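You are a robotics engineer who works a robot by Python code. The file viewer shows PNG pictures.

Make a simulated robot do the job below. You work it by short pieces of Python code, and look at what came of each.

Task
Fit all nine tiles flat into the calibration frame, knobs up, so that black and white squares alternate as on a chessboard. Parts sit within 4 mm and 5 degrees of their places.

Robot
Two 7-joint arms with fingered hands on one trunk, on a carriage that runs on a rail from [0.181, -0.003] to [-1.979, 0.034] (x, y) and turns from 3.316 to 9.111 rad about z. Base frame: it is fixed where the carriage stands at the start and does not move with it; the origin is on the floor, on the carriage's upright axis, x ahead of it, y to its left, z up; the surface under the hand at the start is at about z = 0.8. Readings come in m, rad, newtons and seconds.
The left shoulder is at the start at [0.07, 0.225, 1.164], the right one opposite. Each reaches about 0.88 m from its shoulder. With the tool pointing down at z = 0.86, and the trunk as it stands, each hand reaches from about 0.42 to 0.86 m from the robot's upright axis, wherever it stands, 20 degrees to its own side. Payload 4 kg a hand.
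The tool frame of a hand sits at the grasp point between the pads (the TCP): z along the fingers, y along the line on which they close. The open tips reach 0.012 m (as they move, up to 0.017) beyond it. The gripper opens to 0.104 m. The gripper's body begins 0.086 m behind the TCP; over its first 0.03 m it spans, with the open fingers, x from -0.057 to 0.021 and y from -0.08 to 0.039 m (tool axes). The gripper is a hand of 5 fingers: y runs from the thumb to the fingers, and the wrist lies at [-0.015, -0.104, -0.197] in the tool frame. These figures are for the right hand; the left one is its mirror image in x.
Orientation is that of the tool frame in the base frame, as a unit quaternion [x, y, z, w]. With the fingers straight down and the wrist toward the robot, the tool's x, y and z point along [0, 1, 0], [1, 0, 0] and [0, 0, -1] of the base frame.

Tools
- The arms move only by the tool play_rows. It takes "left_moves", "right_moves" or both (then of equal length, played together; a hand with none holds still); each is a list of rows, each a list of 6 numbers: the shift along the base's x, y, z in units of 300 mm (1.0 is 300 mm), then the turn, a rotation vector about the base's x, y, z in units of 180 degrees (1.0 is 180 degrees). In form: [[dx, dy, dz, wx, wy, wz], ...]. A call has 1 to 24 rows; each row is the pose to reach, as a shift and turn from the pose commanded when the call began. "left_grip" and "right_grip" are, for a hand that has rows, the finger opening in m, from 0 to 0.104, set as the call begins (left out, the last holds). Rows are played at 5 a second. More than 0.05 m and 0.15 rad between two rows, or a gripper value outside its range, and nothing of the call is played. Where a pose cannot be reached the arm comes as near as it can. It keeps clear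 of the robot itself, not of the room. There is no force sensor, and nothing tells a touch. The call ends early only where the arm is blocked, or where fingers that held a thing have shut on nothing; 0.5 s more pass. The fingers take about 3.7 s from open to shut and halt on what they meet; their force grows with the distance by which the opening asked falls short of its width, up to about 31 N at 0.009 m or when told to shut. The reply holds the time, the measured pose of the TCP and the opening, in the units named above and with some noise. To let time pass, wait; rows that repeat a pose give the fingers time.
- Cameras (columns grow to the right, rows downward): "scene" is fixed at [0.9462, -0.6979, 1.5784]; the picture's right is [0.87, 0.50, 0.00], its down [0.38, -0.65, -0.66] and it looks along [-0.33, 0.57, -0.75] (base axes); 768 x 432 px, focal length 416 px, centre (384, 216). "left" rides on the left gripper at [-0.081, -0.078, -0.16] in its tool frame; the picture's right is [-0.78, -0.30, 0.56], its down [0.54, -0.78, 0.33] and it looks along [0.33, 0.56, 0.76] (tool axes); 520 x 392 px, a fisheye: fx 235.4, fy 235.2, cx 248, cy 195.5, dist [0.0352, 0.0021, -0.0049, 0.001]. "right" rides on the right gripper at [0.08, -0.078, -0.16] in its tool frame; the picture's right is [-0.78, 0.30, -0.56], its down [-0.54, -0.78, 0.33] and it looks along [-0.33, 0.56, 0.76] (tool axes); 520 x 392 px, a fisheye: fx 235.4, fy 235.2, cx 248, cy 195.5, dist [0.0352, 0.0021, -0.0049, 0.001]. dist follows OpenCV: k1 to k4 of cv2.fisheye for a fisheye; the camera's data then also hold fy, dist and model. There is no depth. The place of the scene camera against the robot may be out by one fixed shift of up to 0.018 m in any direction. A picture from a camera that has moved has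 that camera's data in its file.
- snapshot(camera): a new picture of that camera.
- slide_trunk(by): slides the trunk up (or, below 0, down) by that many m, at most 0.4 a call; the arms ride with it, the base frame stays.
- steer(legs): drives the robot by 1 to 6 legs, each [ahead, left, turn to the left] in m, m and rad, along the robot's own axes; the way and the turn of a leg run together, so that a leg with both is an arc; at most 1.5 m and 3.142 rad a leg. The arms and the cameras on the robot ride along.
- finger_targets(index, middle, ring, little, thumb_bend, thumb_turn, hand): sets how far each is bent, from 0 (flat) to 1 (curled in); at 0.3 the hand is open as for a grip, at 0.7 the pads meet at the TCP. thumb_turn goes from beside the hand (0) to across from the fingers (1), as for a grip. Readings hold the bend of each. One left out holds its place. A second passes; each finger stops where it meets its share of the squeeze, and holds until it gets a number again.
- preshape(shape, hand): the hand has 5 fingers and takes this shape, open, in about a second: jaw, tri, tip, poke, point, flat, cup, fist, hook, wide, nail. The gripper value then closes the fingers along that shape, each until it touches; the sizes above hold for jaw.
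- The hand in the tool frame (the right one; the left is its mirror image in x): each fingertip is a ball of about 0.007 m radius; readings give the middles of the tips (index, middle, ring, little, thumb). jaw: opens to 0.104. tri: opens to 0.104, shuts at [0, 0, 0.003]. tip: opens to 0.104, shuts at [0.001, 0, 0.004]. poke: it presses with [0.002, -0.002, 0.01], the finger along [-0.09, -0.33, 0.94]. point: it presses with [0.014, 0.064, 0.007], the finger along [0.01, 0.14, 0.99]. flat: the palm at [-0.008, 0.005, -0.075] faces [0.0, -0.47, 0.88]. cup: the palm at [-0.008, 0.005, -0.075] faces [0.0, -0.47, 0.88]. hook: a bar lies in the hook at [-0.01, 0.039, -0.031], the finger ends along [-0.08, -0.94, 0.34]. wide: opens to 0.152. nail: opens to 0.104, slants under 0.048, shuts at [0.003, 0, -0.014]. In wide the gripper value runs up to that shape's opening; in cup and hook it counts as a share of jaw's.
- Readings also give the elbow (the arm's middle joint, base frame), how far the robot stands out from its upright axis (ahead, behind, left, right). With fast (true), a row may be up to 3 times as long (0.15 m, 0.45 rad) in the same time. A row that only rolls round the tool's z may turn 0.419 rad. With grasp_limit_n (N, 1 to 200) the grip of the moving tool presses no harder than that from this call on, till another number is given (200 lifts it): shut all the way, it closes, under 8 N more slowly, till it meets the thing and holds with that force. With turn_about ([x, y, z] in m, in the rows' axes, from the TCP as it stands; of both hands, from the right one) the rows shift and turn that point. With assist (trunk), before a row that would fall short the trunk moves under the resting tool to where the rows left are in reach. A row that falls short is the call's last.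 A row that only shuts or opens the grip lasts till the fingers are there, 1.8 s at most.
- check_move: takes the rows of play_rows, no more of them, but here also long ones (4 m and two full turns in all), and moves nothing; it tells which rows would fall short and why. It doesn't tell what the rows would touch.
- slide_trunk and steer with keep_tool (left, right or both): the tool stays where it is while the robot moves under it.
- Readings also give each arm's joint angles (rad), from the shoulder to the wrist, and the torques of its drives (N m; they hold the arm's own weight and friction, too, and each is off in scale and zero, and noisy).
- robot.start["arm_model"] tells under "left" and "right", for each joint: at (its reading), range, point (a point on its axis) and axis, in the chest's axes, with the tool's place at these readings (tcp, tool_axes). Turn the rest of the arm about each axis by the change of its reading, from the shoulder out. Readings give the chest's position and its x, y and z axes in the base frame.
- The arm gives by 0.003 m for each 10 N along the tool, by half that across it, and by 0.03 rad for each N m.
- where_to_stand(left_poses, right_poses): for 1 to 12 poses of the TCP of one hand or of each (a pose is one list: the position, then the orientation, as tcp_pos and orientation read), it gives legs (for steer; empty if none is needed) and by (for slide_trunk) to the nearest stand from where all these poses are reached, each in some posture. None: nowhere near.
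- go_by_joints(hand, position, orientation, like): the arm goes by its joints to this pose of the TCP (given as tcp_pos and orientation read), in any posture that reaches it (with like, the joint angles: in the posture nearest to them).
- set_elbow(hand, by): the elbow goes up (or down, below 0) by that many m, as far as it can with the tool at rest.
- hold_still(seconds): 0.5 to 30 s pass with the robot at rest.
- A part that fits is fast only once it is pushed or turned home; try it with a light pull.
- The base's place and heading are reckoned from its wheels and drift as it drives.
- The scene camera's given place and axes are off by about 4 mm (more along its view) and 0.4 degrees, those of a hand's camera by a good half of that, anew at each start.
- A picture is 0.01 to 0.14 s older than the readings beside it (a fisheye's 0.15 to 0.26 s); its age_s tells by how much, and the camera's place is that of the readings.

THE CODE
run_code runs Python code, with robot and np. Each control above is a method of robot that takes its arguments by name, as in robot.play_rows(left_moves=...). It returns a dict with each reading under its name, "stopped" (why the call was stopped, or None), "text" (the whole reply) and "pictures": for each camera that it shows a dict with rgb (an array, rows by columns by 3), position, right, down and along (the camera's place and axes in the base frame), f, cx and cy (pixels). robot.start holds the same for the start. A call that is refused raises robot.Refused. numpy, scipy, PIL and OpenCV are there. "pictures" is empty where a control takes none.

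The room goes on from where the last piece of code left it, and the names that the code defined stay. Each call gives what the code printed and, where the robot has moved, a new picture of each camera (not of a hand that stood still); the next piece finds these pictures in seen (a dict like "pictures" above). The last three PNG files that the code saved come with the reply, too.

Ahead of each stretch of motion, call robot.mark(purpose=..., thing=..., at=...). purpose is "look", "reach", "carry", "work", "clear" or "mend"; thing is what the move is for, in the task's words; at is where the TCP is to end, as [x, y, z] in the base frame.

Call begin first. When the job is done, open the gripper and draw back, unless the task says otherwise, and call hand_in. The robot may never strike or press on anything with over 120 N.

Request:
begin()

```text
The code runs in /workdir/runs/start0.
time_s: 0.0
left_tcp_pos: [0.6015, 0.1529, 1.0237]
left_orientation: [0.706, 0.708, 0.0, -0.001]
left_width: 0.1036
left_shape: jaw
left_bend: [0.3, 0.3, 0.3, 0.3, 0.3, 0.97]
left_fingertips: [[-0.0056, 0.0579, 0.0028], [0.0108, 0.059, 0.0036], [0.0277, 0.0599, 0.0005], [0.0424, 0.0572, -0.019], [0.0007, -0.0589, 0.0021]]
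left_joint angles: [1.147, 0.565, -0.82, 1.829, 0.75, -1.745, 0.841]
left_joint torques: [16.73, 1.2, 6.58, 2.91, -0.65, 0.52, -0.05]
left_elbow: [0.3396, 0.3948, 1.0545]
right_tcp_pos: [0.5454, -0.3041, 1.0372]
right_orientation: [0.707, 0.708, 0.0, 0.0]
right_width: 0.1037
right_shape: jaw
right_bend: [0.3, 0.3, 0.3, 0.3, 0.3, 0.97]
right_fingertips: [[0.0054, 0.0578, 0.0031], [-0.0117, 0.0593, 0.0042], [-0.0279, 0.0591, 0.0007], [-0.0432, 0.0565, -0.0186], [0.0002, -0.0589, 0.0018]]
right_joint angles: [1.011, 1.025, -0.632, 2.004, -2.115, 1.607, -2.45]
right_joint torques: [9.82, 5.54, 6.22, 1.39, -0.35, -0.61, 0.06]
right_elbow: [0.2376, -0.5085, 1.0763]
trunk travel left (down, up): [-0.659, 0.281]
robot x, y, heading: [0.0004, -0.0008, 0.004]
stands out: [0.678, 2.201, 0.473, 0.59]
chest position: [0.0011, -0.0012, 1.1642]
chest axes: [[1.0, 0.0, 0.0], [0.0, 1.0, 0.0], [0.0, 0.0, 1.0]]
at 0 s; pictures: scene, right, left
```

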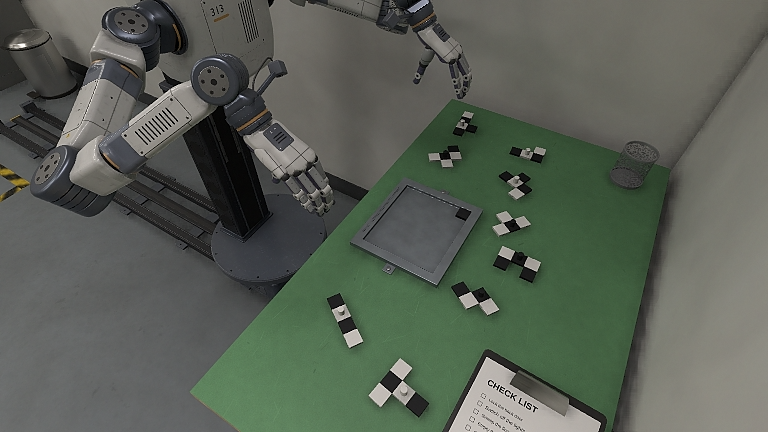

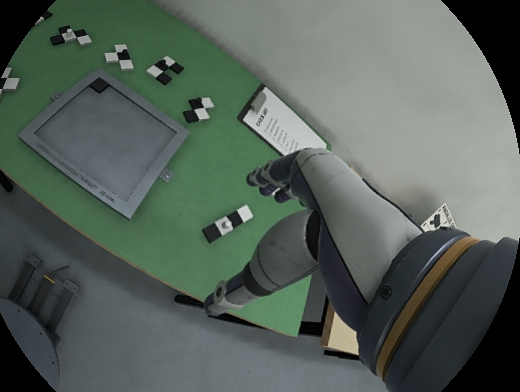

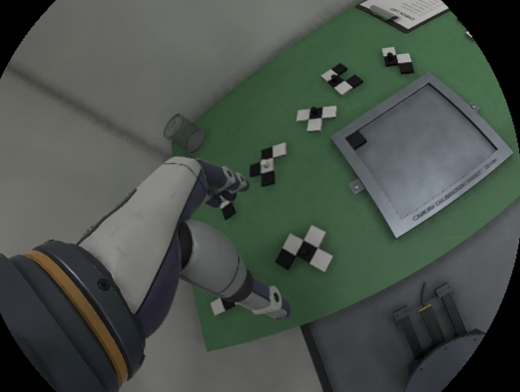

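```python
import cv2, os
from PIL import Image
S=robot.start
print(S.keys())
for k,v in S['pictures'].items():
    print(k,{kk:(vv if kk!='rgb' else vv.shape) for kk,vv in v.items()})
print(S['arm_model'])
sc=S['pictures']['scene']
Image.fromarray(cv2.resize(sc['rgb'][90:432,300:600],None,fx=4,fy=4,interpolation=cv2.INTER_CUBIC)).save('a.png')
print(os.getcwd())
```

```text
dict_keys(['stopped', 'text', 'time_s', 'left_tcp_pos', 'left_orientation', 'left_width', 'left_shape', 'left_bend', 'left_fingertips', 'left_joint angles', 'left_joint torques', 'left_elbow', 'right_tcp_pos', 'right_orientation', 'right_width', 'right_shape', 'right_bend', 'right_fingertips', 'right_joint angles', 'right_joint torques', 'right_elbow', 'trunk travel left (down, up)', 'robot x, y, heading', 'stands out', 'chest position', 'chest axes', 'pictures', 'arm_model'])
scene {'position': array([ 0.9462, -0.6979,  1.5784]), 'right': array([0.8658, 0.5004, 0.    ]), 'down': array([ 0.3758, -0.6502, -0.6603]), 'along': array([-0.3304,  0.5717, -0.751 ]), 'f': 416.4, 'cx': 384.0, 'cy': 216.0, 'age_s': 0.121, 'rgb': (432, 768, 3)}
right {'position': array([ 0.4685, -0.2222,  1.1973]), 'right': array([ 0.2949, -0.7755,  0.5582]), 'down': array([-0.7765, -0.535 , -0.3329]), 'along': array([ 0.5568, -0.3352, -0.76  ]), 'f': 235.4, 'cx': 248.0, 'cy': 195.5, 'fy': 235.2, 'dist': array([ 0.0352,  0.0021, -0.0049,  0.001 ]), 'model': 'fisheye', 'age_s': 0.218, 'rgb': (392, 520, 3)}
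left {'position': array([0.522 , 0.0713, 1.184 ]), 'right': array([-0.2942, -0.7776, -0.5557]), 'down': array([-0.778 ,  0.5326, -0.3332]), 'along': array([ 0.5551,  0.3343, -0.7617]), 'f': 235.4, 'cx': 248.0, 'cy': 195.5, 'fy': 235.2, 'dist': array([ 0.0352,  0.0021, -0.0049,  0.001 ]), 'model': 'fisheye', 'age_s': 0.216, 'rgb': (392, 520, 3)}
{'left': {'at': [1.14598, 0.56549, -0.81943, 1.82841, 0.75049, -1.7455, 0.84055], 'range': [[-1.15192, 2.96706], [-0.40143, 2.56563], [-2.56563, 2.56563], [0.03491, 2.51327], [-2.86234, 2.86234], [-2.00713, 2.00713], [-3.00197, 3.00197]], 'point': [[0.07, 0.155, 0.0], [0.07, 0.225, 0.0], [0.1485, 0.2796, -0.0355], [0.3443, 0.3948, -0.1091], [0.4056, 0.327, -0.0588], [0.4972, 0.1674, 0.0574], [0.5302, 0.1674, 0.0135]], 'axis': [[0.0, -1.0, 0.0], [0.4121, 0.0, 0.9112], [-0.7693, -0.5358, 0.3479], [0.0321, -0.5764, -0.8166], [-0.421, 0.7332, -0.5341], [-0.5947, -0.6677, -0.4478], [-0.6013, -0.0003, 0.799]], 'slides': [False, False, False, False, False, False, False], 'tcp': [0.6015, 0.1524, -0.1399], 'tool_axes': [[-0.0009, 1.0, -0.0004], [1.0, 0.0009, -0.0006], [-0.0006, -0.0004, -1.0]]}, 'right': {'at': [1.00967, 1.02451, -0.63163, 2.00381, -2.11534, 1.6071, -2.45079], 'range': [[-1.15192, 2.96706], [-0.40143, 2.56563], [-2.56563, 2.56563], [0.03491, 2.51327], [-2.86234, 2.86234], [-2.00713, 2.00713], [-3.00197, 3.00197]], 'point': [[0.07, -0.155, 0.0], [0.07, -0.225, 0.0], [0.1148, -0.3122, -0.0282], [0.2367, -0.5094, -0.0857], [0.3126, -0.4571, -0.0368], [0.4416, -0.3185, 0.0704], [0.4747, -0.3185, 0.0265]], 'axis': [[0.0, -1.0, 0.0], [-0.5321, 0.0, -0.8467], [0.4398, -0.8545, -0.2764], [-0.2697, -0.4192, 0.8669], [0.593, 0.6369, 0.4926], [-0.5092, 0.7706, -0.3833], [0.6018, 0.0004, -0.7987]], 'slides': [False, False, False, False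, False, False, False], 'tcp': [0.546, -0.3034, -0.1268], 'tool_axes': [[-0.0005, 1.0, 0.0001], [1.0, 0.0005, 0.0], [0.0, 0.0001, -1.0]]}}
/workdir/runs/start0
at 0 s; pictures: a.png
```

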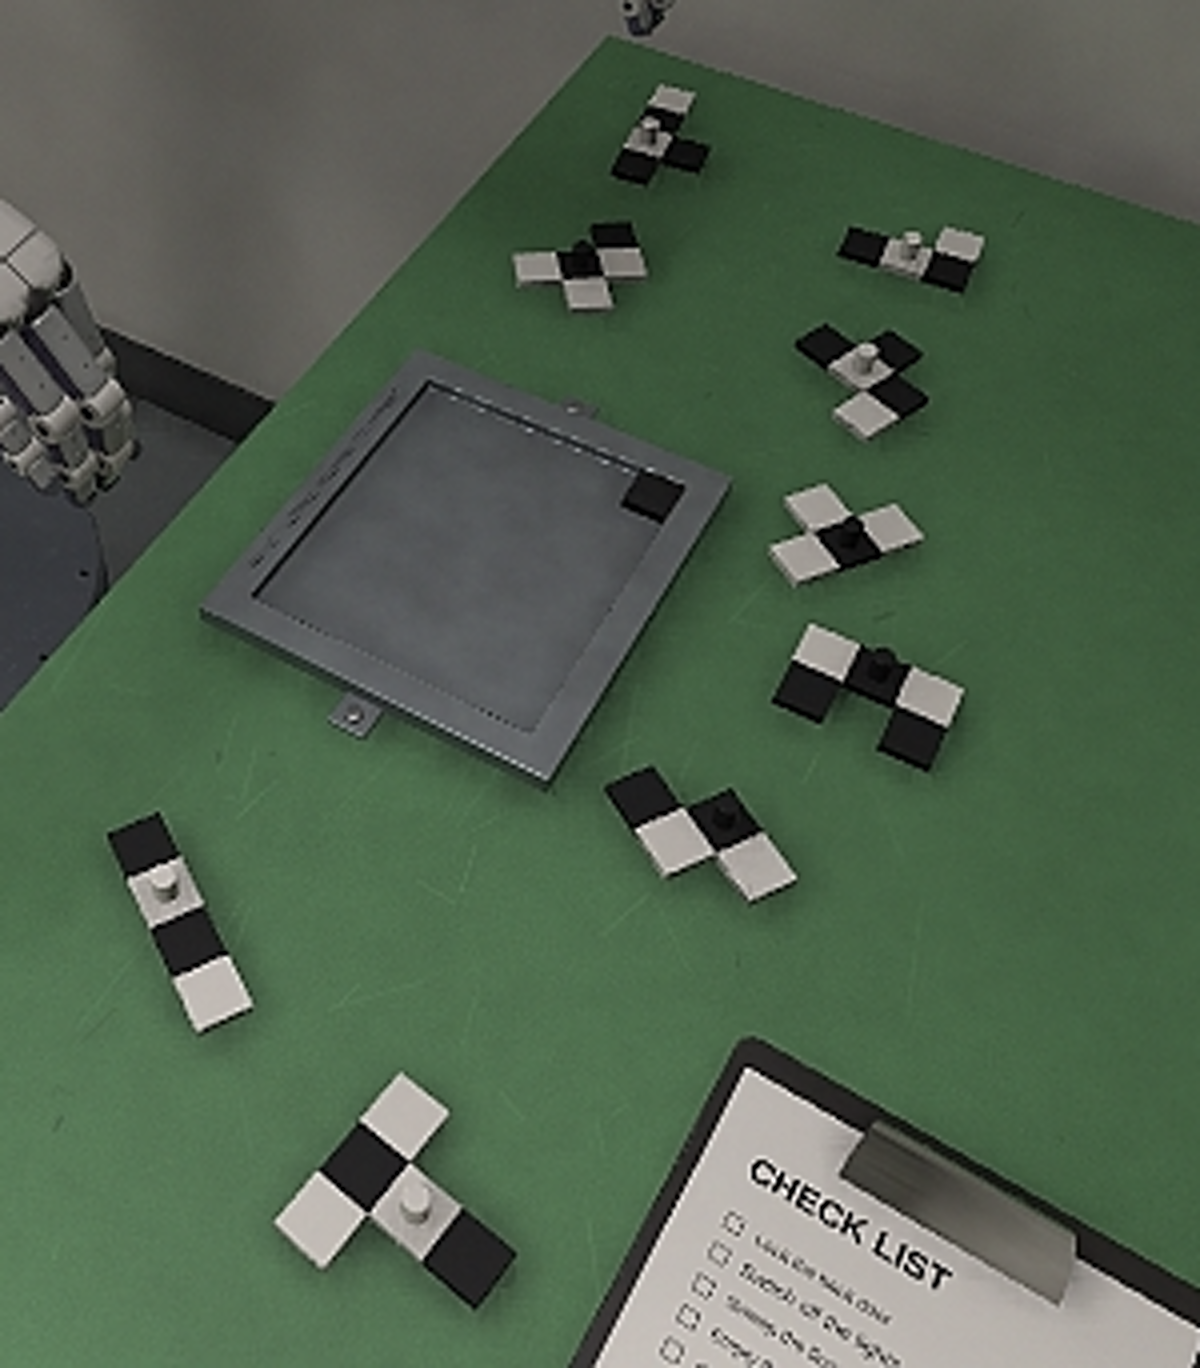

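```python
from scipy.spatial.transform import Rotation as Rot
def camR(c):
    M=np.array([c['right'],c['down'],c['along']],float)
    U,_,Vt=np.linalg.svd(M); return U@Vt
def proj(c,P):
    P=np.asarray(P,float); q=(P-np.array(c['position']))@camR(c).T
    if c.get('model')=='fisheye':
        r=np.hypot(q[...,0],q[...,1]); th=np.arctan2(r,q[...,2]); k=c['dist']
        td=th*(1+k[0]*th**2+k[1]*th**4+k[2]*th**6+k[3]*th**8); s=td/np.maximum(r,1e-12)
        return np.stack([c['cx']+c['f']*q[...,0]*s,c['cy']+c['fy']*q[...,1]*s],-1)
    return np.stack([c['cx']+c['f']*q[...,0]/q[...,2],c['cy']+c['f']*q[...,1]/q[...,2]],-1)
def ray(c,uv):
    uv=np.asarray(uv,float)
    x=(uv[...,0]-c['cx'])/c['f']; y=(uv[...,1]-c['cy'])/c.get('fy',c['f'])
    if c.get('model')=='fisheye':
        td=np.hypot(x,y); th=td.copy(); k=c['dist']
        for _ in range(20): th=td/(1+k[0]*th**2+k[1]*th**4+k[2]*th**6+k[3]*th**8)
        s=np.sin(th)/np.maximum(td,1e-12); d=np.stack([x*s,y*s,np.cos(th)],-1)
    else: d=np.stack([x,y,np.ones_like(x)],-1)
    d=d@camR(c); return d/np.linalg.norm(d,axis=-1,keepdims=True)
def onz(c,uv,z):
    d=ray(c,uv); p=np.array(c['position']); return p+d*((z-p[2])/d[...,2])[...,None]
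def topview(c,x0,x1,y0,y1,z,res=0.0005):
    # up = +x, left = +y
    xs=np.arange(x1,x0,-res); ys=np.arange(y1,y0,-res)
    X,Y=np.meshgrid(xs,ys,indexing='ij'); uv=proj(c,np.stack([X,Y,np.full_like(X,z)],-1)).astype(np.float32)
    return cv2.remap(np.asarray(c['rgb']),uv[...,0],uv[...,1],cv2.INTER_CUBIC)
def avgsnap(cam,n=6):
    L=[robot.snapshot(camera=cam)['pictures'][cam] for _ in range(n)]
    c=dict(L[0]); c['rgb']=np.mean([l['rgb'].astype(np.float32) for l in L],0)
    for k in ['position','right','down','along']: c[k]=np.mean([l[k] for l in L],0)
    return c
def save(n,im,g=1.0): Image.fromarray(np.clip(255*(np.clip(im,0,255)/255.)**g,0,255).astype(np.uint8)).save(n)
C0={k:avgsnap(k) for k in ['scene','left','right']}
for k in C0:
    print(k,C0[k]['position'],C0[k]['along'])
    save(k+'_top.png',topview(C0[k],0.35,0.95,-0.65,0.5,0.806,0.0008),0.7)
```

```text
scene [ 0.9462 -0.6979  1.5784] [-0.3304  0.5717 -0.751 ]
left [0.522  0.0713 1.184 ] [ 0.5551  0.3343 -0.7617]
right [ 0.4685 -0.2222  1.1973] [ 0.5568 -0.3352 -0.76  ]
at 0 s; pictures: scene_top.png, left_top.png, right_top.png
```

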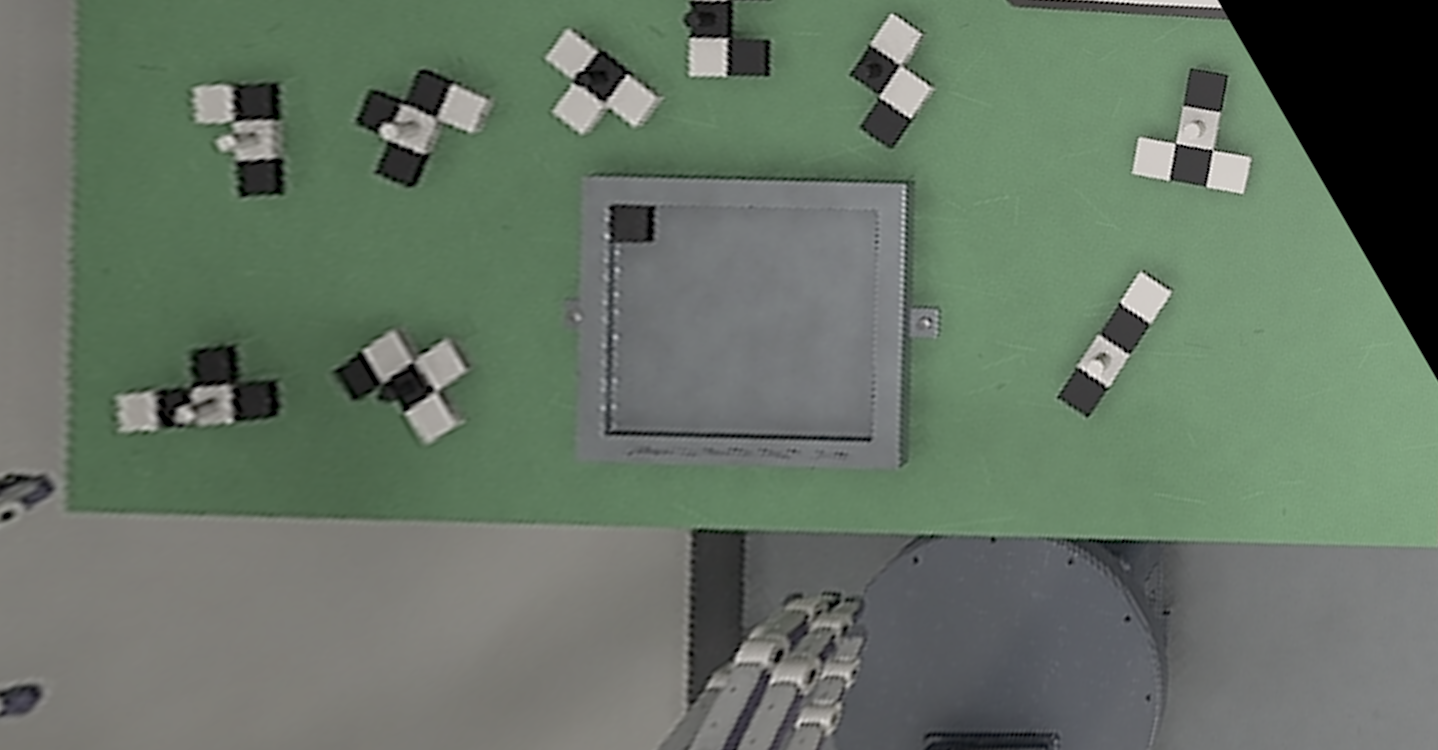

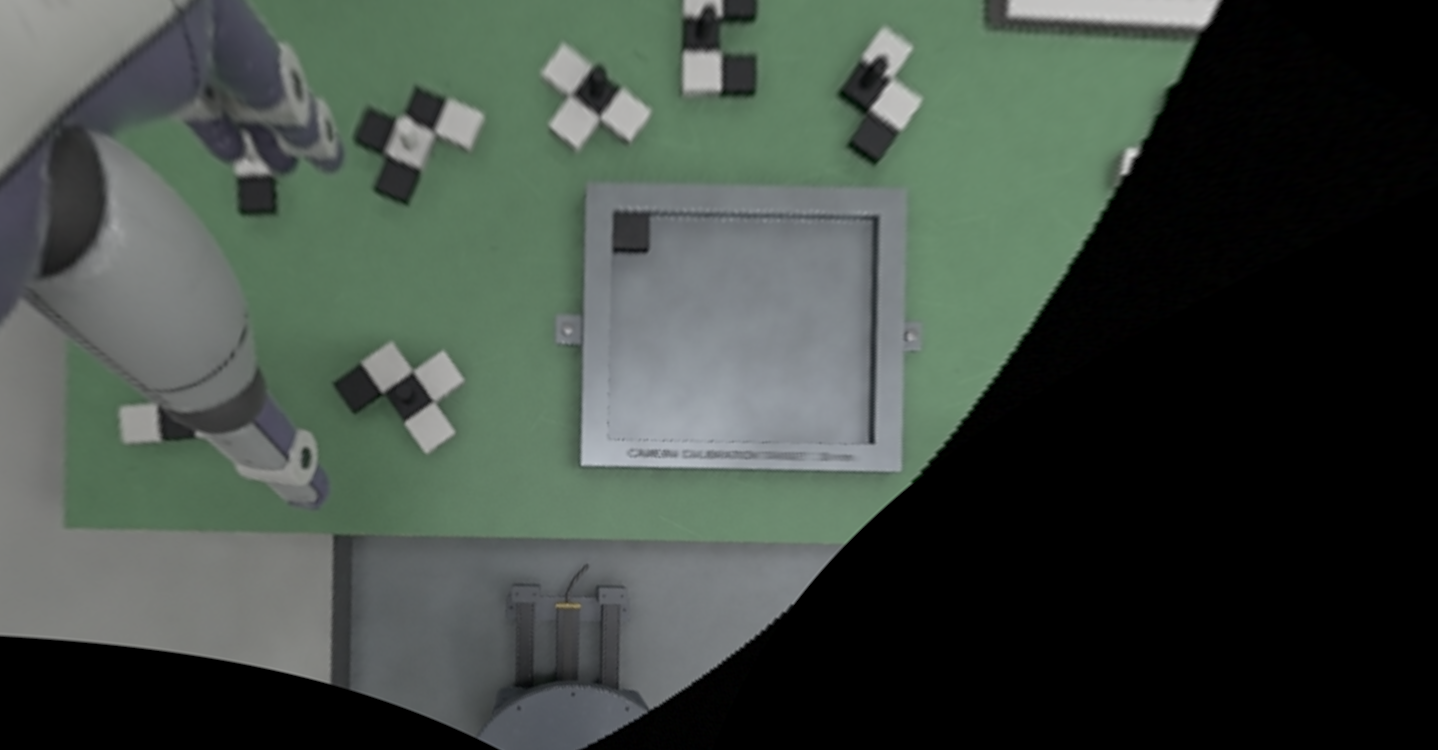

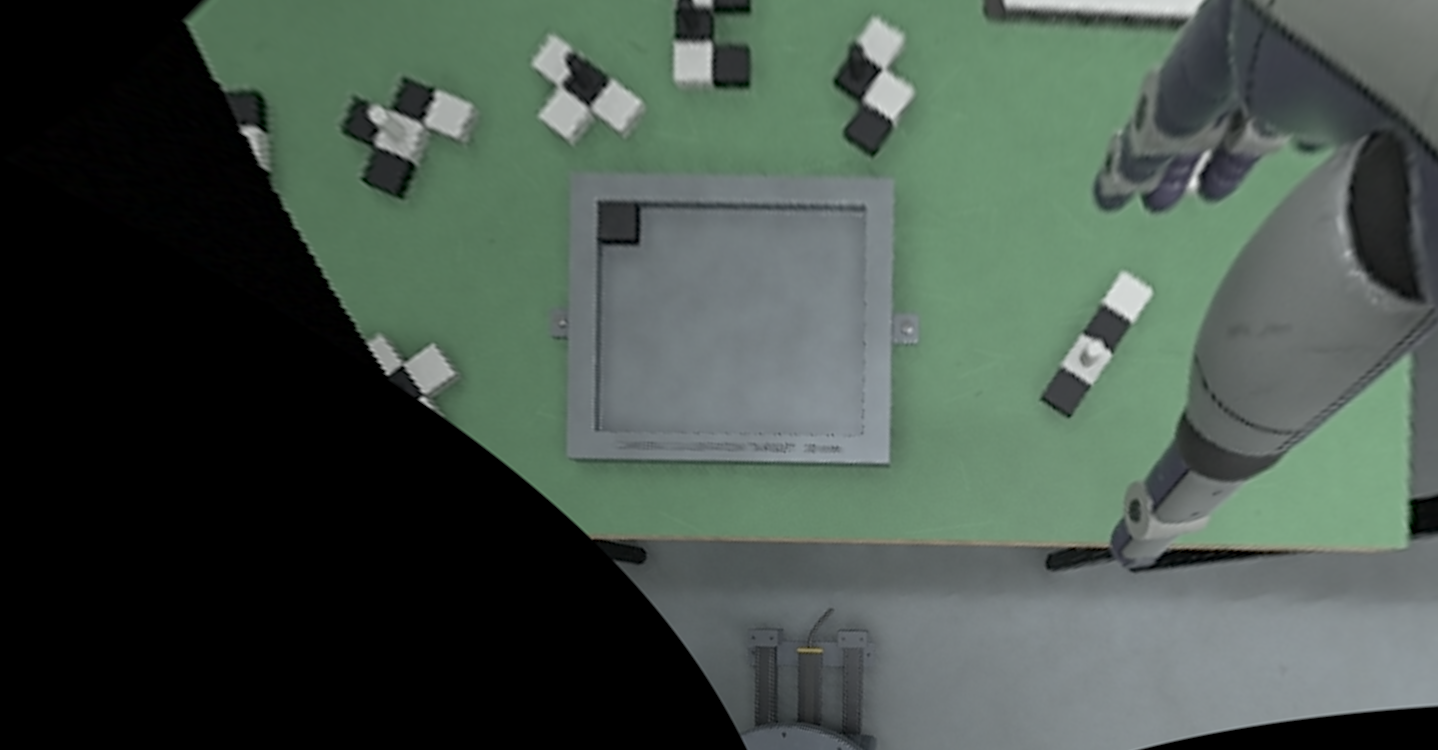

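```python
def px2w(c,r): return np.array([0.95-r*0.0008,0.5-c*0.0008])
raw={ # knob cell first ; knob colour (1 white)
'L':(1,[(258,140),(256,100),(212,103),(260,178)]),
'F1':(1,[(414,128),(430,90),(380,110),(466,107),(400,166)]),
'T4':(0,[(604,76),(572,52),(634,102),(580,107)]),
'U':(0,[(710,20),(710,-18),(708,57),(750,57),(750,-20)]),
'S':(0,[(876,70),(897,37),(908,91),(886,125)]),
'T5':(1,[(1198,128),(1206,90),(1191,166),(1154,158),(1229,172)]),
'I':(1,[(1104,361),(1125,328),(1146,295),(1083,393)]),
'F2':(0,[(410,385),(390,353),(357,377),(443,362),(432,418)]),
'Y':(1,[(214,404),(211,365),(137,412),(175,408),(256,398)])}
def R2(t): return np.array([[np.cos(t),-np.sin(t)],[np.sin(t),np.cos(t)]])
T={}
for n,(col,pts) in raw.items():
    W=np.array([px2w(*p) for p in pts]); d=W[1]-W[0]; th=np.arctan2(d[1],d[0])
    loc=(W-W[0])@R2(th)/0.03
    T[n]=dict(col=col,cells=[tuple(int(a) for a in np.round(l)) for l in loc],pose=np.array([*W[0],th]))
    print(n,col,T[n]['cells'],np.round(W[0],3),round(np.degrees(th)),np.abs(loc-np.round(loc)).max().round(2))
# board: i along x 0..5, j along y 0..6; fixed black at (5,6)
def rot(c,k):
    x,y=c
    for _ in range(k%4): x,y=-y,x
    return x,y
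free={(i,j) for i in range(6) for j in range(7)}-{(5,6)}
white=lambda c:int((c[0]+c[1])%2!=(11%2))
PL={n:[(c,k,frozenset((c[0]+rot(q,k)[0],c[1]+rot(q,k)[1]) for q in t['cells'])) for c in free if white(c)==t['col'] for k in range(4)] for n,t in T.items()}
PL={n:[p for p in v if p[2]<=free] for n,v in PL.items()}
sols=[]
def rec(fr,left,cur):
    if not left: sols.append(dict(cur)); return
    c=min(fr)
    for n in left:
        for p in PL[n]:
            if c in p[2] and p[2]<=fr:
                cur[n]=p; rec(fr-p[2],left-{n},cur); del cur[n]
rec(frozenset(free),frozenset(T),{})
print(len(sols))
for s in sols:
    for i in range(5,-1,-1):
        print(' '.join(next((n+('*' if p[0]==(i,j) else '') for n,p in s.items() if (i,j) in p[2]),'##').ljust(4) for j in range(6,-1,-1)))
    print({n:(p[0],p[1],round((p[1]*90-np.degrees(T[n]['pose'][2])+180)%360-180)) for n,p in s.items()})
save('a.png',cv2.resize(C0['left']['rgb'][30:290,230:430],None,fx=5,fy=5,interpolation=cv2.INTER_CUBIC),0.6)
save('b.png',cv2.resize(C0['scene']['rgb'][270:425,320:510],None,fx=7,fy=7,interpolation=cv2.INTER_CUBIC),0.7)
save('c.png',cv2.resize(C0['right']['rgb'][60:250,10:270],None,fx=5,fy=5,interpolation=cv2.INTER_CUBIC),0.7)
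```

```text
L 1 [(0, 0), (1, 0), (1, 1), (-1, 0)] [0.838 0.294] 3 0.18
F1 1 [(0, 0), (1, 0), (0, 1), (1, -1), (-1, 0)] [0.848 0.169] -23 0.1
T4 0 [(0, 0), (1, 0), (-1, 0), (0, 1)] [0.889 0.017] 53 0.07
U 0 [(0, 0), (1, 0), (-1, 0), (-1, -1), (1, -1)] [ 0.934 -0.068] 0 0.07
S 0 [(0, 0), (1, 0), (0, -1), (-1, -1)] [ 0.894 -0.201] -32 0.09
T5 1 [(0, 0), (1, 0), (-1, 0), (-1, 1), (-1, -1)] [ 0.848 -0.458] -12 0.05
I 1 [(0, 0), (1, 0), (2, 0), (-1, 0)] [ 0.661 -0.383] -32 0.09
F2 0 [(0, 0), (1, 0), (1, 1), (0, -1), (-1, 0)] [0.642 0.172] 32 0.09
Y 1 [(0, 0), (1, 0), (0, 2), (0, 1), (0, -1)] [0.627 0.329] 4 0.13
1
##   U    U*   U    L    L*   L   
Y    U    T4   U    L    F2   I   
Y    T4   T4*  F2   F2*  F2   I   
Y*   Y    T4   F1   F2   T5   I*  
Y    S    S    F1*  F1   T5*  I   
S    S*   F1   F1   T5   T5   T5  
{'T5': ((1, 1), 0, 12), 'F1': ((1, 3), 2, -157), 'S': ((0, 5), 1, 122), 'I': ((2, 0), 0, 32), 'Y': ((2, 6), 3, -94), 'F2': ((3, 2), 3, -122), 'T4': ((3, 4), 0, -53), 'L': ((5, 1), 1, 87), 'U': ((5, 4), 3, -90)}
at 0 s; pictures: a.png, b.png, c.png
```

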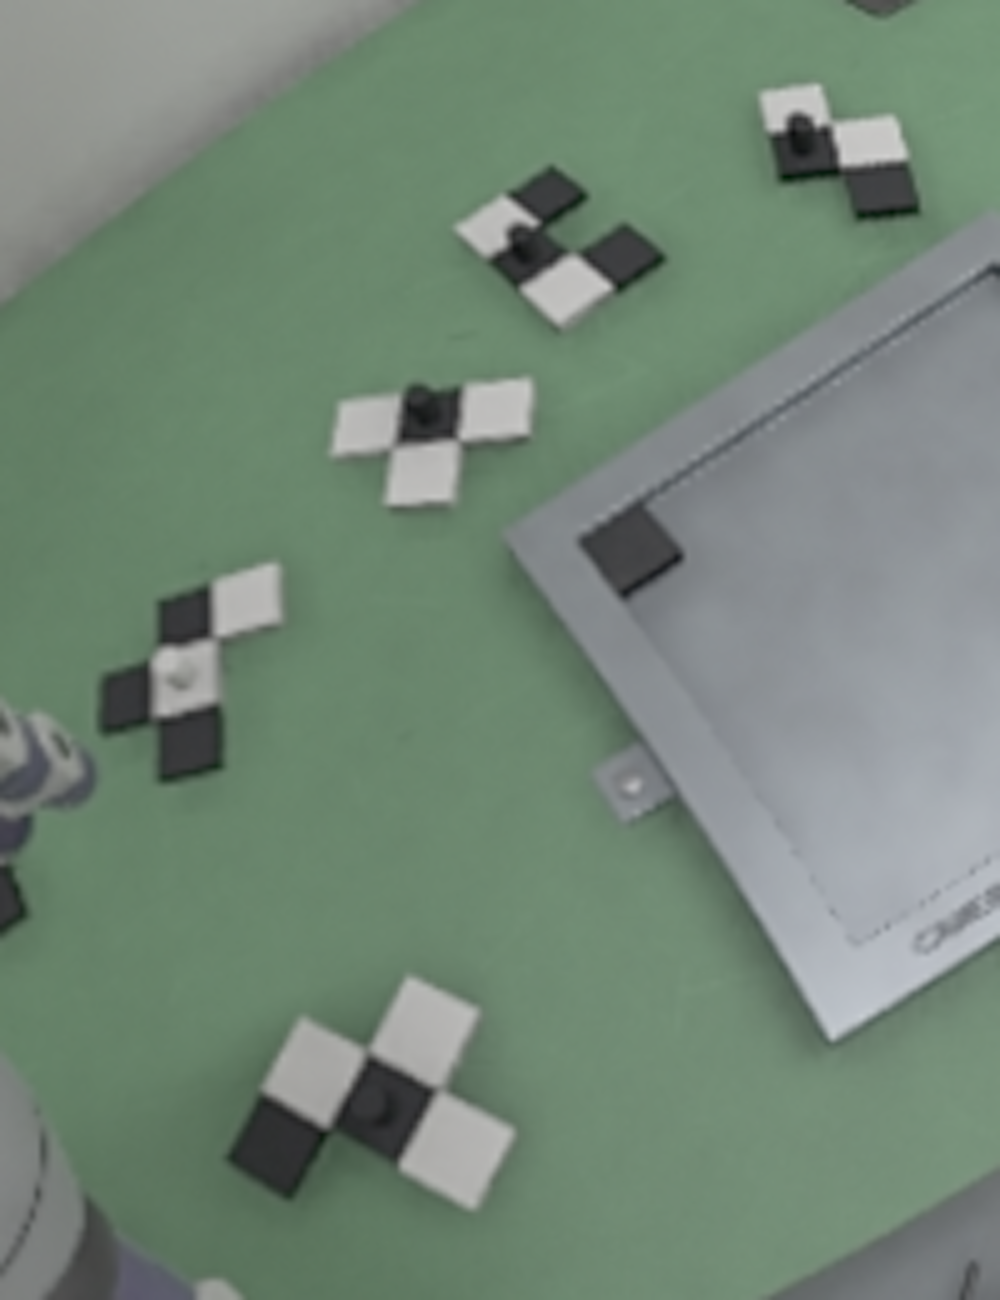

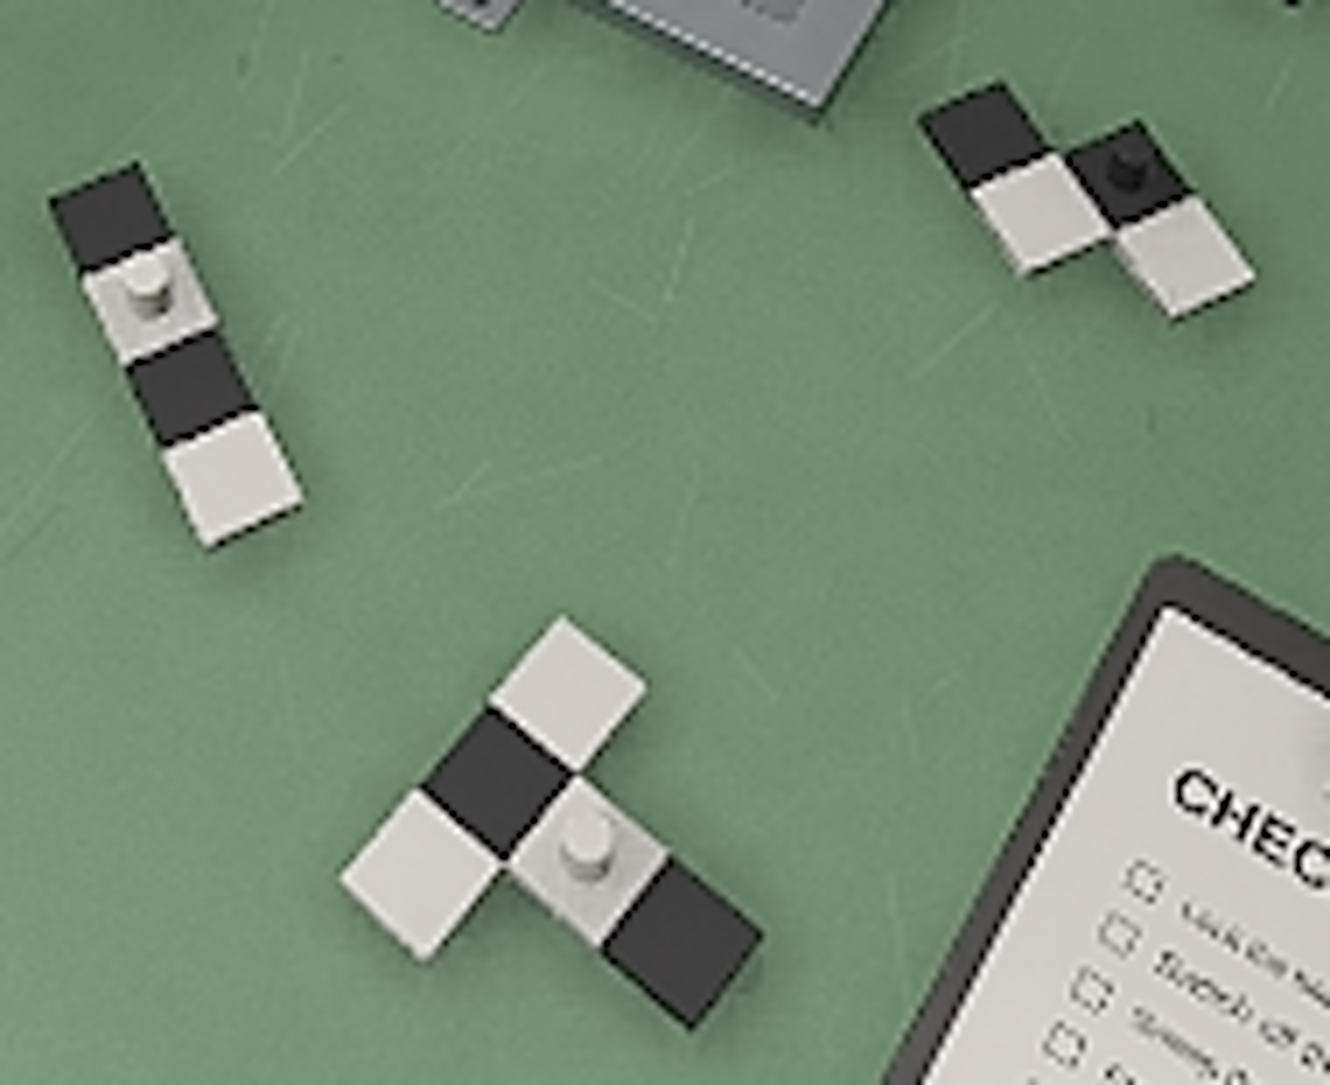

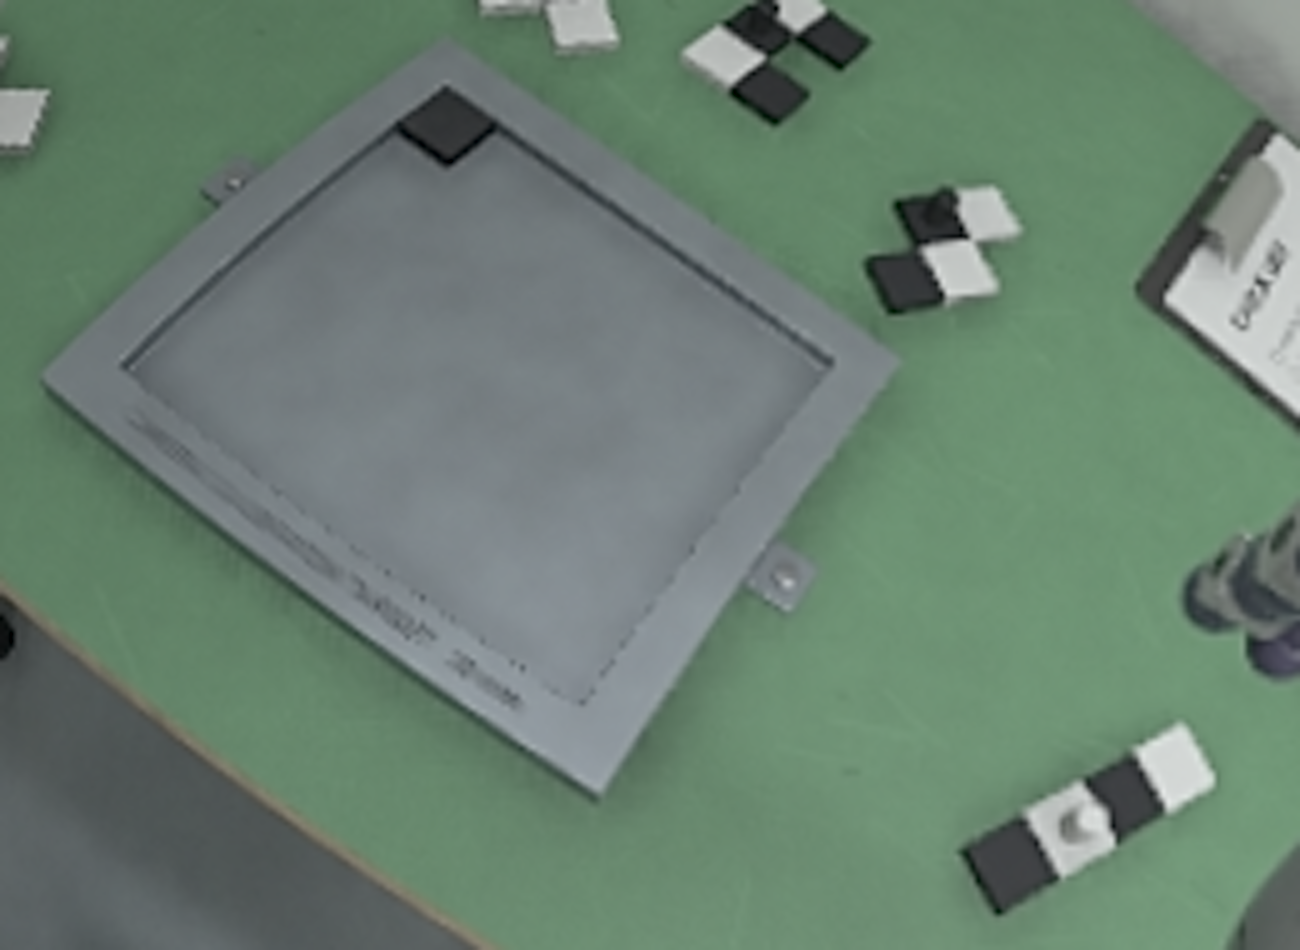

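```python
import time
from scipy.optimize import least_squares
from scipy.ndimage import gaussian_filter
CELL=0.03
def runs(cells):
    cs=set(cells); out=[]
    for d in [(1,0),(0,1)]:
        for c in cs:
            if (c[0]-d[0],c[1]-d[1]) in cs: continue
            n=1
            while (c[0]+n*d[0],c[1]+n*d[1]) in cs: n+=1
            if n>1 or len(cs)==1: out.append(((c[0]+(n-1)*d[0]/2)*CELL,(c[1]+(n-1)*d[1]/2)*CELL,(1+(n-1)*d[0])*CELL/2,(1+(n-1)*d[1])*CELL/2))
    return out
for n in T: T[n]['runs']=runs(T[n]['cells'])
SH=dict(g=0.0007,t=0.006,r=0.006,H=0.018)
def sdp(x,y,rs):
    s=None
    for cx,cy,hx,hy in rs:
        q=np.maximum(np.abs(x-cx)-hx,np.abs(y-cy)-hy); s=q if s is None else np.minimum(s,q)
    return s
def chk(x,y,w):
    f=lambda a:np.clip(np.cos(a*(np.pi/CELL))*(CELL/np.pi*2/w),-1,1)
    return 0.5+0.5*f(x)*f(y)
def poseR(p): return (Rot.from_rotvec([p[4],p[5],0])*Rot.from_rotvec([0,0,p[3]])).as_matrix()  # p: x,y,z(top),yaw,tx,ty
def corners(n): return np.array(sorted({((c[0]+a)*CELL,(c[1]+b)*CELL,0) for c in T[n]['cells'] for a in(-.5,.5) for b in(-.5,.5)}))
class View:
    def __init__(s,c,P,pad=6,mask=None,SS=None):
        s.c=c; uv=proj(c,P); Hh,Ww=c['rgb'].shape[:2]
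        s.u0,s.v0=np.maximum(np.floor(uv.min(0)-pad).astype(int),0); s.u1,s.v1=np.minimum(np.ceil(uv.max(0)+pad).astype(int),[Ww,Hh])
        s.im=np.asarray(c['rgb'],np.float32)[s.v0:s.v1,s.u0:s.u1]; s.h,s.wd=s.im.shape[:2]
        s.SS=SS or (3 if s.h*s.wd<4000 else 2 if s.h*s.wd<20000 else 1)
        U,V=np.meshgrid(s.u0-0.5+(np.arange(s.wd*s.SS)+.5)/s.SS,s.v0-0.5+(np.arange(s.h*s.SS)+.5)/s.SS)
        s.d=ray(c,np.stack([U,V],-1)); s.o=np.array(c['position'],float)
        s.w=np.linalg.norm(P.mean(0)-s.o)/c['f']/s.SS*1.3
        s.m=np.ones((s.h,s.wd),bool) if mask is None else mask[s.v0:s.v1,s.u0:s.u1].copy()
        s.gu,s.gv=np.meshgrid(np.linspace(-1,1,s.wd),np.linspace(-1,1,s.h))
    def loc(s,p):
        R=poseR(p); o=(s.o-p[:3])@R; d=s.d@R; dz=np.minimum(d[...,2],-1e-3); ax=d[...,0]/dz; ay=d[...,1]/dz
        return o[0]-ax*o[2],o[1]-ay*o[2],ax,ay
    def dn(s,a,sig):
        a=cv2.resize(a.astype(np.float64),(s.wd,s.h),interpolation=cv2.INTER_AREA) if s.SS>1 else a
        return cv2.GaussianBlur(a,(7,7),max(sig,0.05))
    def solve(s,A,wt=None):
        A=np.stack(A,-1); Am=A[s.m]; b=s.im[s.m].astype(float)
        if wt is not None: Am=Am*wt[:,None]; b=b*wt[:,None]
        co=np.linalg.solve(Am.T@Am+1e-4*np.eye(Am.shape[1]),Am.T@b); s.A=A; s.co=co
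        return (Am@co-b)
def tile_layers(v,n,p,sh,sig):
    x,y,ax,ay=v.loc(p); w=v.w; cov=lambda s:np.clip(0.5-s/w,0,1); rs=T[n]['runs']
    s0=sdp(x,y,rs)+sh['g']; sm=s0.copy(); ck=chk(x,y,w); top=cov(s0); prev=top; sA=0; sB=0
    for k in (0.25,0.5,0.75,1):
        xx=x-ax*sh['t']*k; yy=y-ay*sh['t']*k; sk=sdp(xx,yy,rs)+sh['g']; sm=np.minimum(sm,sk); cu=cov(sm); c2=chk(xx,yy,w)
        sA=sA+(cu-prev)*c2; sB=sB+(cu-prev)*(1-c2); prev=cu
    hh=np.clip(-(x*ax+y*ay)/(ax*ax+ay*ay+1e-9),0,sh['H']); kn=cov(np.hypot(x+ax*hh,y+ay*hh)-sh['r']); kt=cov(np.hypot(x+ax*sh['H'],y+ay*sh['H'])-sh['r'])
    nk=1-kn; bg=(1-prev)*nk
    L=[bg,top*ck*nk,top*(1-ck)*nk,sA*nk,sB*nk,kn-kt,kt,bg*np.exp(-np.maximum(sk,0)/0.008),top*ck*nk*np.exp(-np.hypot(x,y)/0.012),(kn-kt)*hh/sh['H']]
    L=[v.dn(a,sig) for a in L]
    v.sm=sm; v.kn=kn
    return L+[L[i]*g for i in (0,1,2) for g in (v.gu,v.gv)]
SIG=dict(scene=0.3,left=0.7,right=0.5)
def fit_tile(c,n,p0,sig,free=(0,1,3),shfree=(),mask=None,band=0.006,coarse=True,fitsig=False,prior=None,robust=12):
    p=np.array(p0,float); sh=dict(SH); free=list(free); sc=np.array([1e-3,1e-3,1e-3,.02,.02,.02])
    for it,bd in enumerate(([0.02] if coarse else [])+[band,band]):
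        K=corners(n); P=np.vstack([K+[a,b,0] for a in(-bd,bd) for b in(-bd,bd)])@poseR(p).T+p[:3]
        v=View(c,P,3,mask); L=tile_layers(v,n,p,sh,sig); v.m&=v.dn(np.minimum(v.sm,0.05),0.1)<bd
        r=v.solve(L); wt=None if it==0 else 1/np.sqrt(1+(r**2).mean(1)/robust**2)
        fr=[0,1,3] if bd==0.02 else free; sf=() if bd==0.02 else shfree; pb=p.copy(); shb=dict(sh); sg0=sig
        def un(z):
            q=pb.copy(); q[fr]+=z[:len(fr)]*sc[fr]; s2=dict(shb)
            for i,k in enumerate(sf): s2[k]+=z[len(fr)+i]*1e-3
            return q,s2,(sg0+z[-1]*0.3 if fitsig and bd!=0.02 else sg0)
        def f(z):
            q,s2,sg=un(z); r=v.solve(tile_layers(v,n,q,s2,sg),wt).ravel()
            return r if prior is None else np.r_[r,(q-np.array(p0))/np.array(prior)*40]
        nz=len(fr)+len(sf)+int(fitsig and bd!=0.02)
        z,r,J=gn(f,np.zeros(nz),12 if it==0 else 6); p,sh,sig=un(z)
    f(z); v.rms=np.sqrt((r**2).mean()); v.sig=sig; v.J=J
    return p,sh,v
def gn(f,z,its,eps=0.03):
    r=f(z); lam=1e-4
    for _ in range(its):
        J=np.stack([(f(z+eps*e)-r)/eps for e in np.eye(len(z))],1); Hs=J.T@J; g=J.T@r; ok=False
        for k in range(5):
            dz=-np.linalg.solve(Hs+lam*np.diag(np.diag(Hs))+1e-6*np.eye(len(z)),g); r2=f(z+dz)
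            if r2@r2<r@r: ok=True; break
            lam=lam*10+1e-3
        if not ok: break
        while True:
            r3=f(z+2*dz)
            if r3@r3<r2@r2: dz=2*dz; r2=r3
            else: break
        z=z+dz; r=r2; lam/=10
        if np.abs(dz).max()<0.01: break
    return z,r,J
def show(vs,name,Hh=260,per=3):
    ims=[]
    for v in vs:
        mo=(v.A@v.co)*v.m[...,None]; a=np.hstack([v.im,mo]).astype(np.float32); k=min(Hh/a.shape[0],2*Hh/a.shape[1]); a=cv2.resize(a,None,fx=k,fy=k,interpolation=cv2.INTER_CUBIC)
        b=np.zeros((Hh+2,2*Hh+2,3)); b[:a.shape[0],:a.shape[1]]=a; ims.append(b)
    while len(ims)%per: ims.append(ims[0]*0)
    save(name,np.vstack([np.hstack(ims[i:i+per]) for i in range(0,len(ims),per)]),0.7)
vis=dict(scene=list(T),left=['F1','T4','U','S','F2'],right=['F1','T4','U','S','I'])
off=dict(scene=(0,0),left=(-0.012,0.006),right=(-0.003,0.014))
F0={}; t0=time.time()
for k in vis:
    vs=[]
    for n in vis[k]:
        q=T[n]['pose']; p,sh,v=fit_tile(C0[k],n,[q[0]+off[k][0],q[1]+off[k][1],0.806,q[2],0,0],SIG[k],free=(0,1,2,3),shfree=('g','t','r','H'),fitsig=True)
        F0[k,n]=p; vs.append(v); print(k,n,np.round(p[:3],4),np.degrees(p[3]).round(1),{a:round(b*1e3,1) for a,b in sh.items()},round(v.sig,2),round(v.rms,1))
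    show(vs,k+'_fit.png')
print(time.time()-t0)
```

```text
scene L [0.8393 0.2891 0.8126] 2.8 {'g': np.float64(0.2), 't': np.float64(6.0), 'r': np.float64(5.4), 'H': np.float64(15.3)} -0.46 6.4
scene F1 [0.8477 0.1659 0.81  ] -23.0 {'g': np.float64(0.2), 't': np.float64(6.1), 'r': np.float64(6.3), 'H': np.float64(17.0)} -0.38 6.5
scene T4 [0.8884 0.0136 0.8124] 52.4 {'g': np.float64(-0.1), 't': np.float64(5.2), 'r': np.float64(6.2), 'H': np.float64(16.3)} -0.47 6.6
scene U [ 0.935  -0.0724  0.8131] -0.7 {'g': np.float64(0.1), 't': np.float64(5.2), 'r': np.float64(6.2), 'H': np.float64(16.4)} -0.48 6.1
scene S [ 0.8944 -0.2037  0.8133] -34.7 {'g': np.float64(-0.2), 't': np.float64(6.1), 'r': np.float64(5.8), 'H': np.float64(13.6)} -0.52 6.1
scene T5 [ 0.849  -0.4609  0.8156] -10.2 {'g': np.float64(0.1), 't': np.float64(5.4), 'r': np.float64(6.2), 'H': np.float64(15.0)} -0.25 6.1
scene I [ 0.6622 -0.3829  0.8073] -33.6 {'g': np.float64(0.2), 't': np.float64(2.5), 'r': np.float64(6.2), 'H': np.float64(17.5)} -0.51 6.4
scene F2 [0.644  0.1631 0.8146] 34.5 {'g': np.float64(0.1), 't': np.float64(5.7), 'r': np.float64(6.4), 'H': np.float64(16.3)} -0.71 6.6
scene Y [0.6272 0.3265 0.8088] 5.0 {'g': np.float64(0.4), 't': np.float64(6.3), 'r': np.float64(6.4), 'H': np.float64(17.6)} -0.41 6.2
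left F1 [0.8332 0.1714 0.8091] -22.4 {'g': np.float64(0.8), 't': np.float64(5.2), 'r': np.float64(6.6), 'H': np.float64(16.2)} 0.66 4.4
left T4 [0.8776 0.023  0.8049] 53.1 {'g': np.float64(-0.4), 't': np.float64(8.8), 'r': np.float64(6.1), 'H': np.float64(15.8)} 0.62 4.5
left U [ 0.9259 -0.0625  0.8037] -0.6 {'g': np.float64(0.1), 't': np.float64(6.1), 'r': np.float64(6.0), 'H': np.float64(15.9)} 0.55 4.2
left S [ 0.8823 -0.1914  0.8074] -34.9 {'g': np.float64(0.2), 't': np.float64(5.7), 'r': np.float64(5.9), 'H': np.float64(16.2)} 0.52 4.1
left F2 [0.6329 0.1739 0.805 ] 35.1 {'g': np.float64(0.1), 't': np.float64(6.3), 'r': np.float64(5.2), 'H': np.float64(12.3)} 0.62 3.5
right F1 [0.8408 0.1791 0.8081] -22.4 {'g': np.float64(0.4), 't': np.float64(6.4), 'r': np.float64(6.4), 'H': np.float64(16.4)} -315.46 4.8
right T4 [0.8832 0.0304 0.8071] 53.0 {'g': np.float64(-0.1), 't': np.float64(6.2), 'r': np.float64(6.3), 'H': np.float64(16.2)} 0.32 4.8
right U [ 0.9296 -0.0545  0.8072] -0.4 {'g': np.float64(0.2), 't': np.float64(6.1), 'r': np.float64(6.2), 'H': np.float64(16.0)} 0.42 4.7
right S [ 0.8884 -0.186   0.8088] -34.2 {'g': np.float64(0.5), 't': np.float64(5.8), 'r': np.float64(6.3), 'H': np.float64(16.1)} 0.46 5.0
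right I [ 0.6625 -0.369   0.8067] -33.1 {'g': np.float64(0.4), 't': np.float64(5.8), 'r': np.float64(6.1), 'H': np.float64(17.8)} 0.49 4.9
16.548311948776245
at 0 s; pictures: scene_fit.png, left_fit.png, right_fit.png
```

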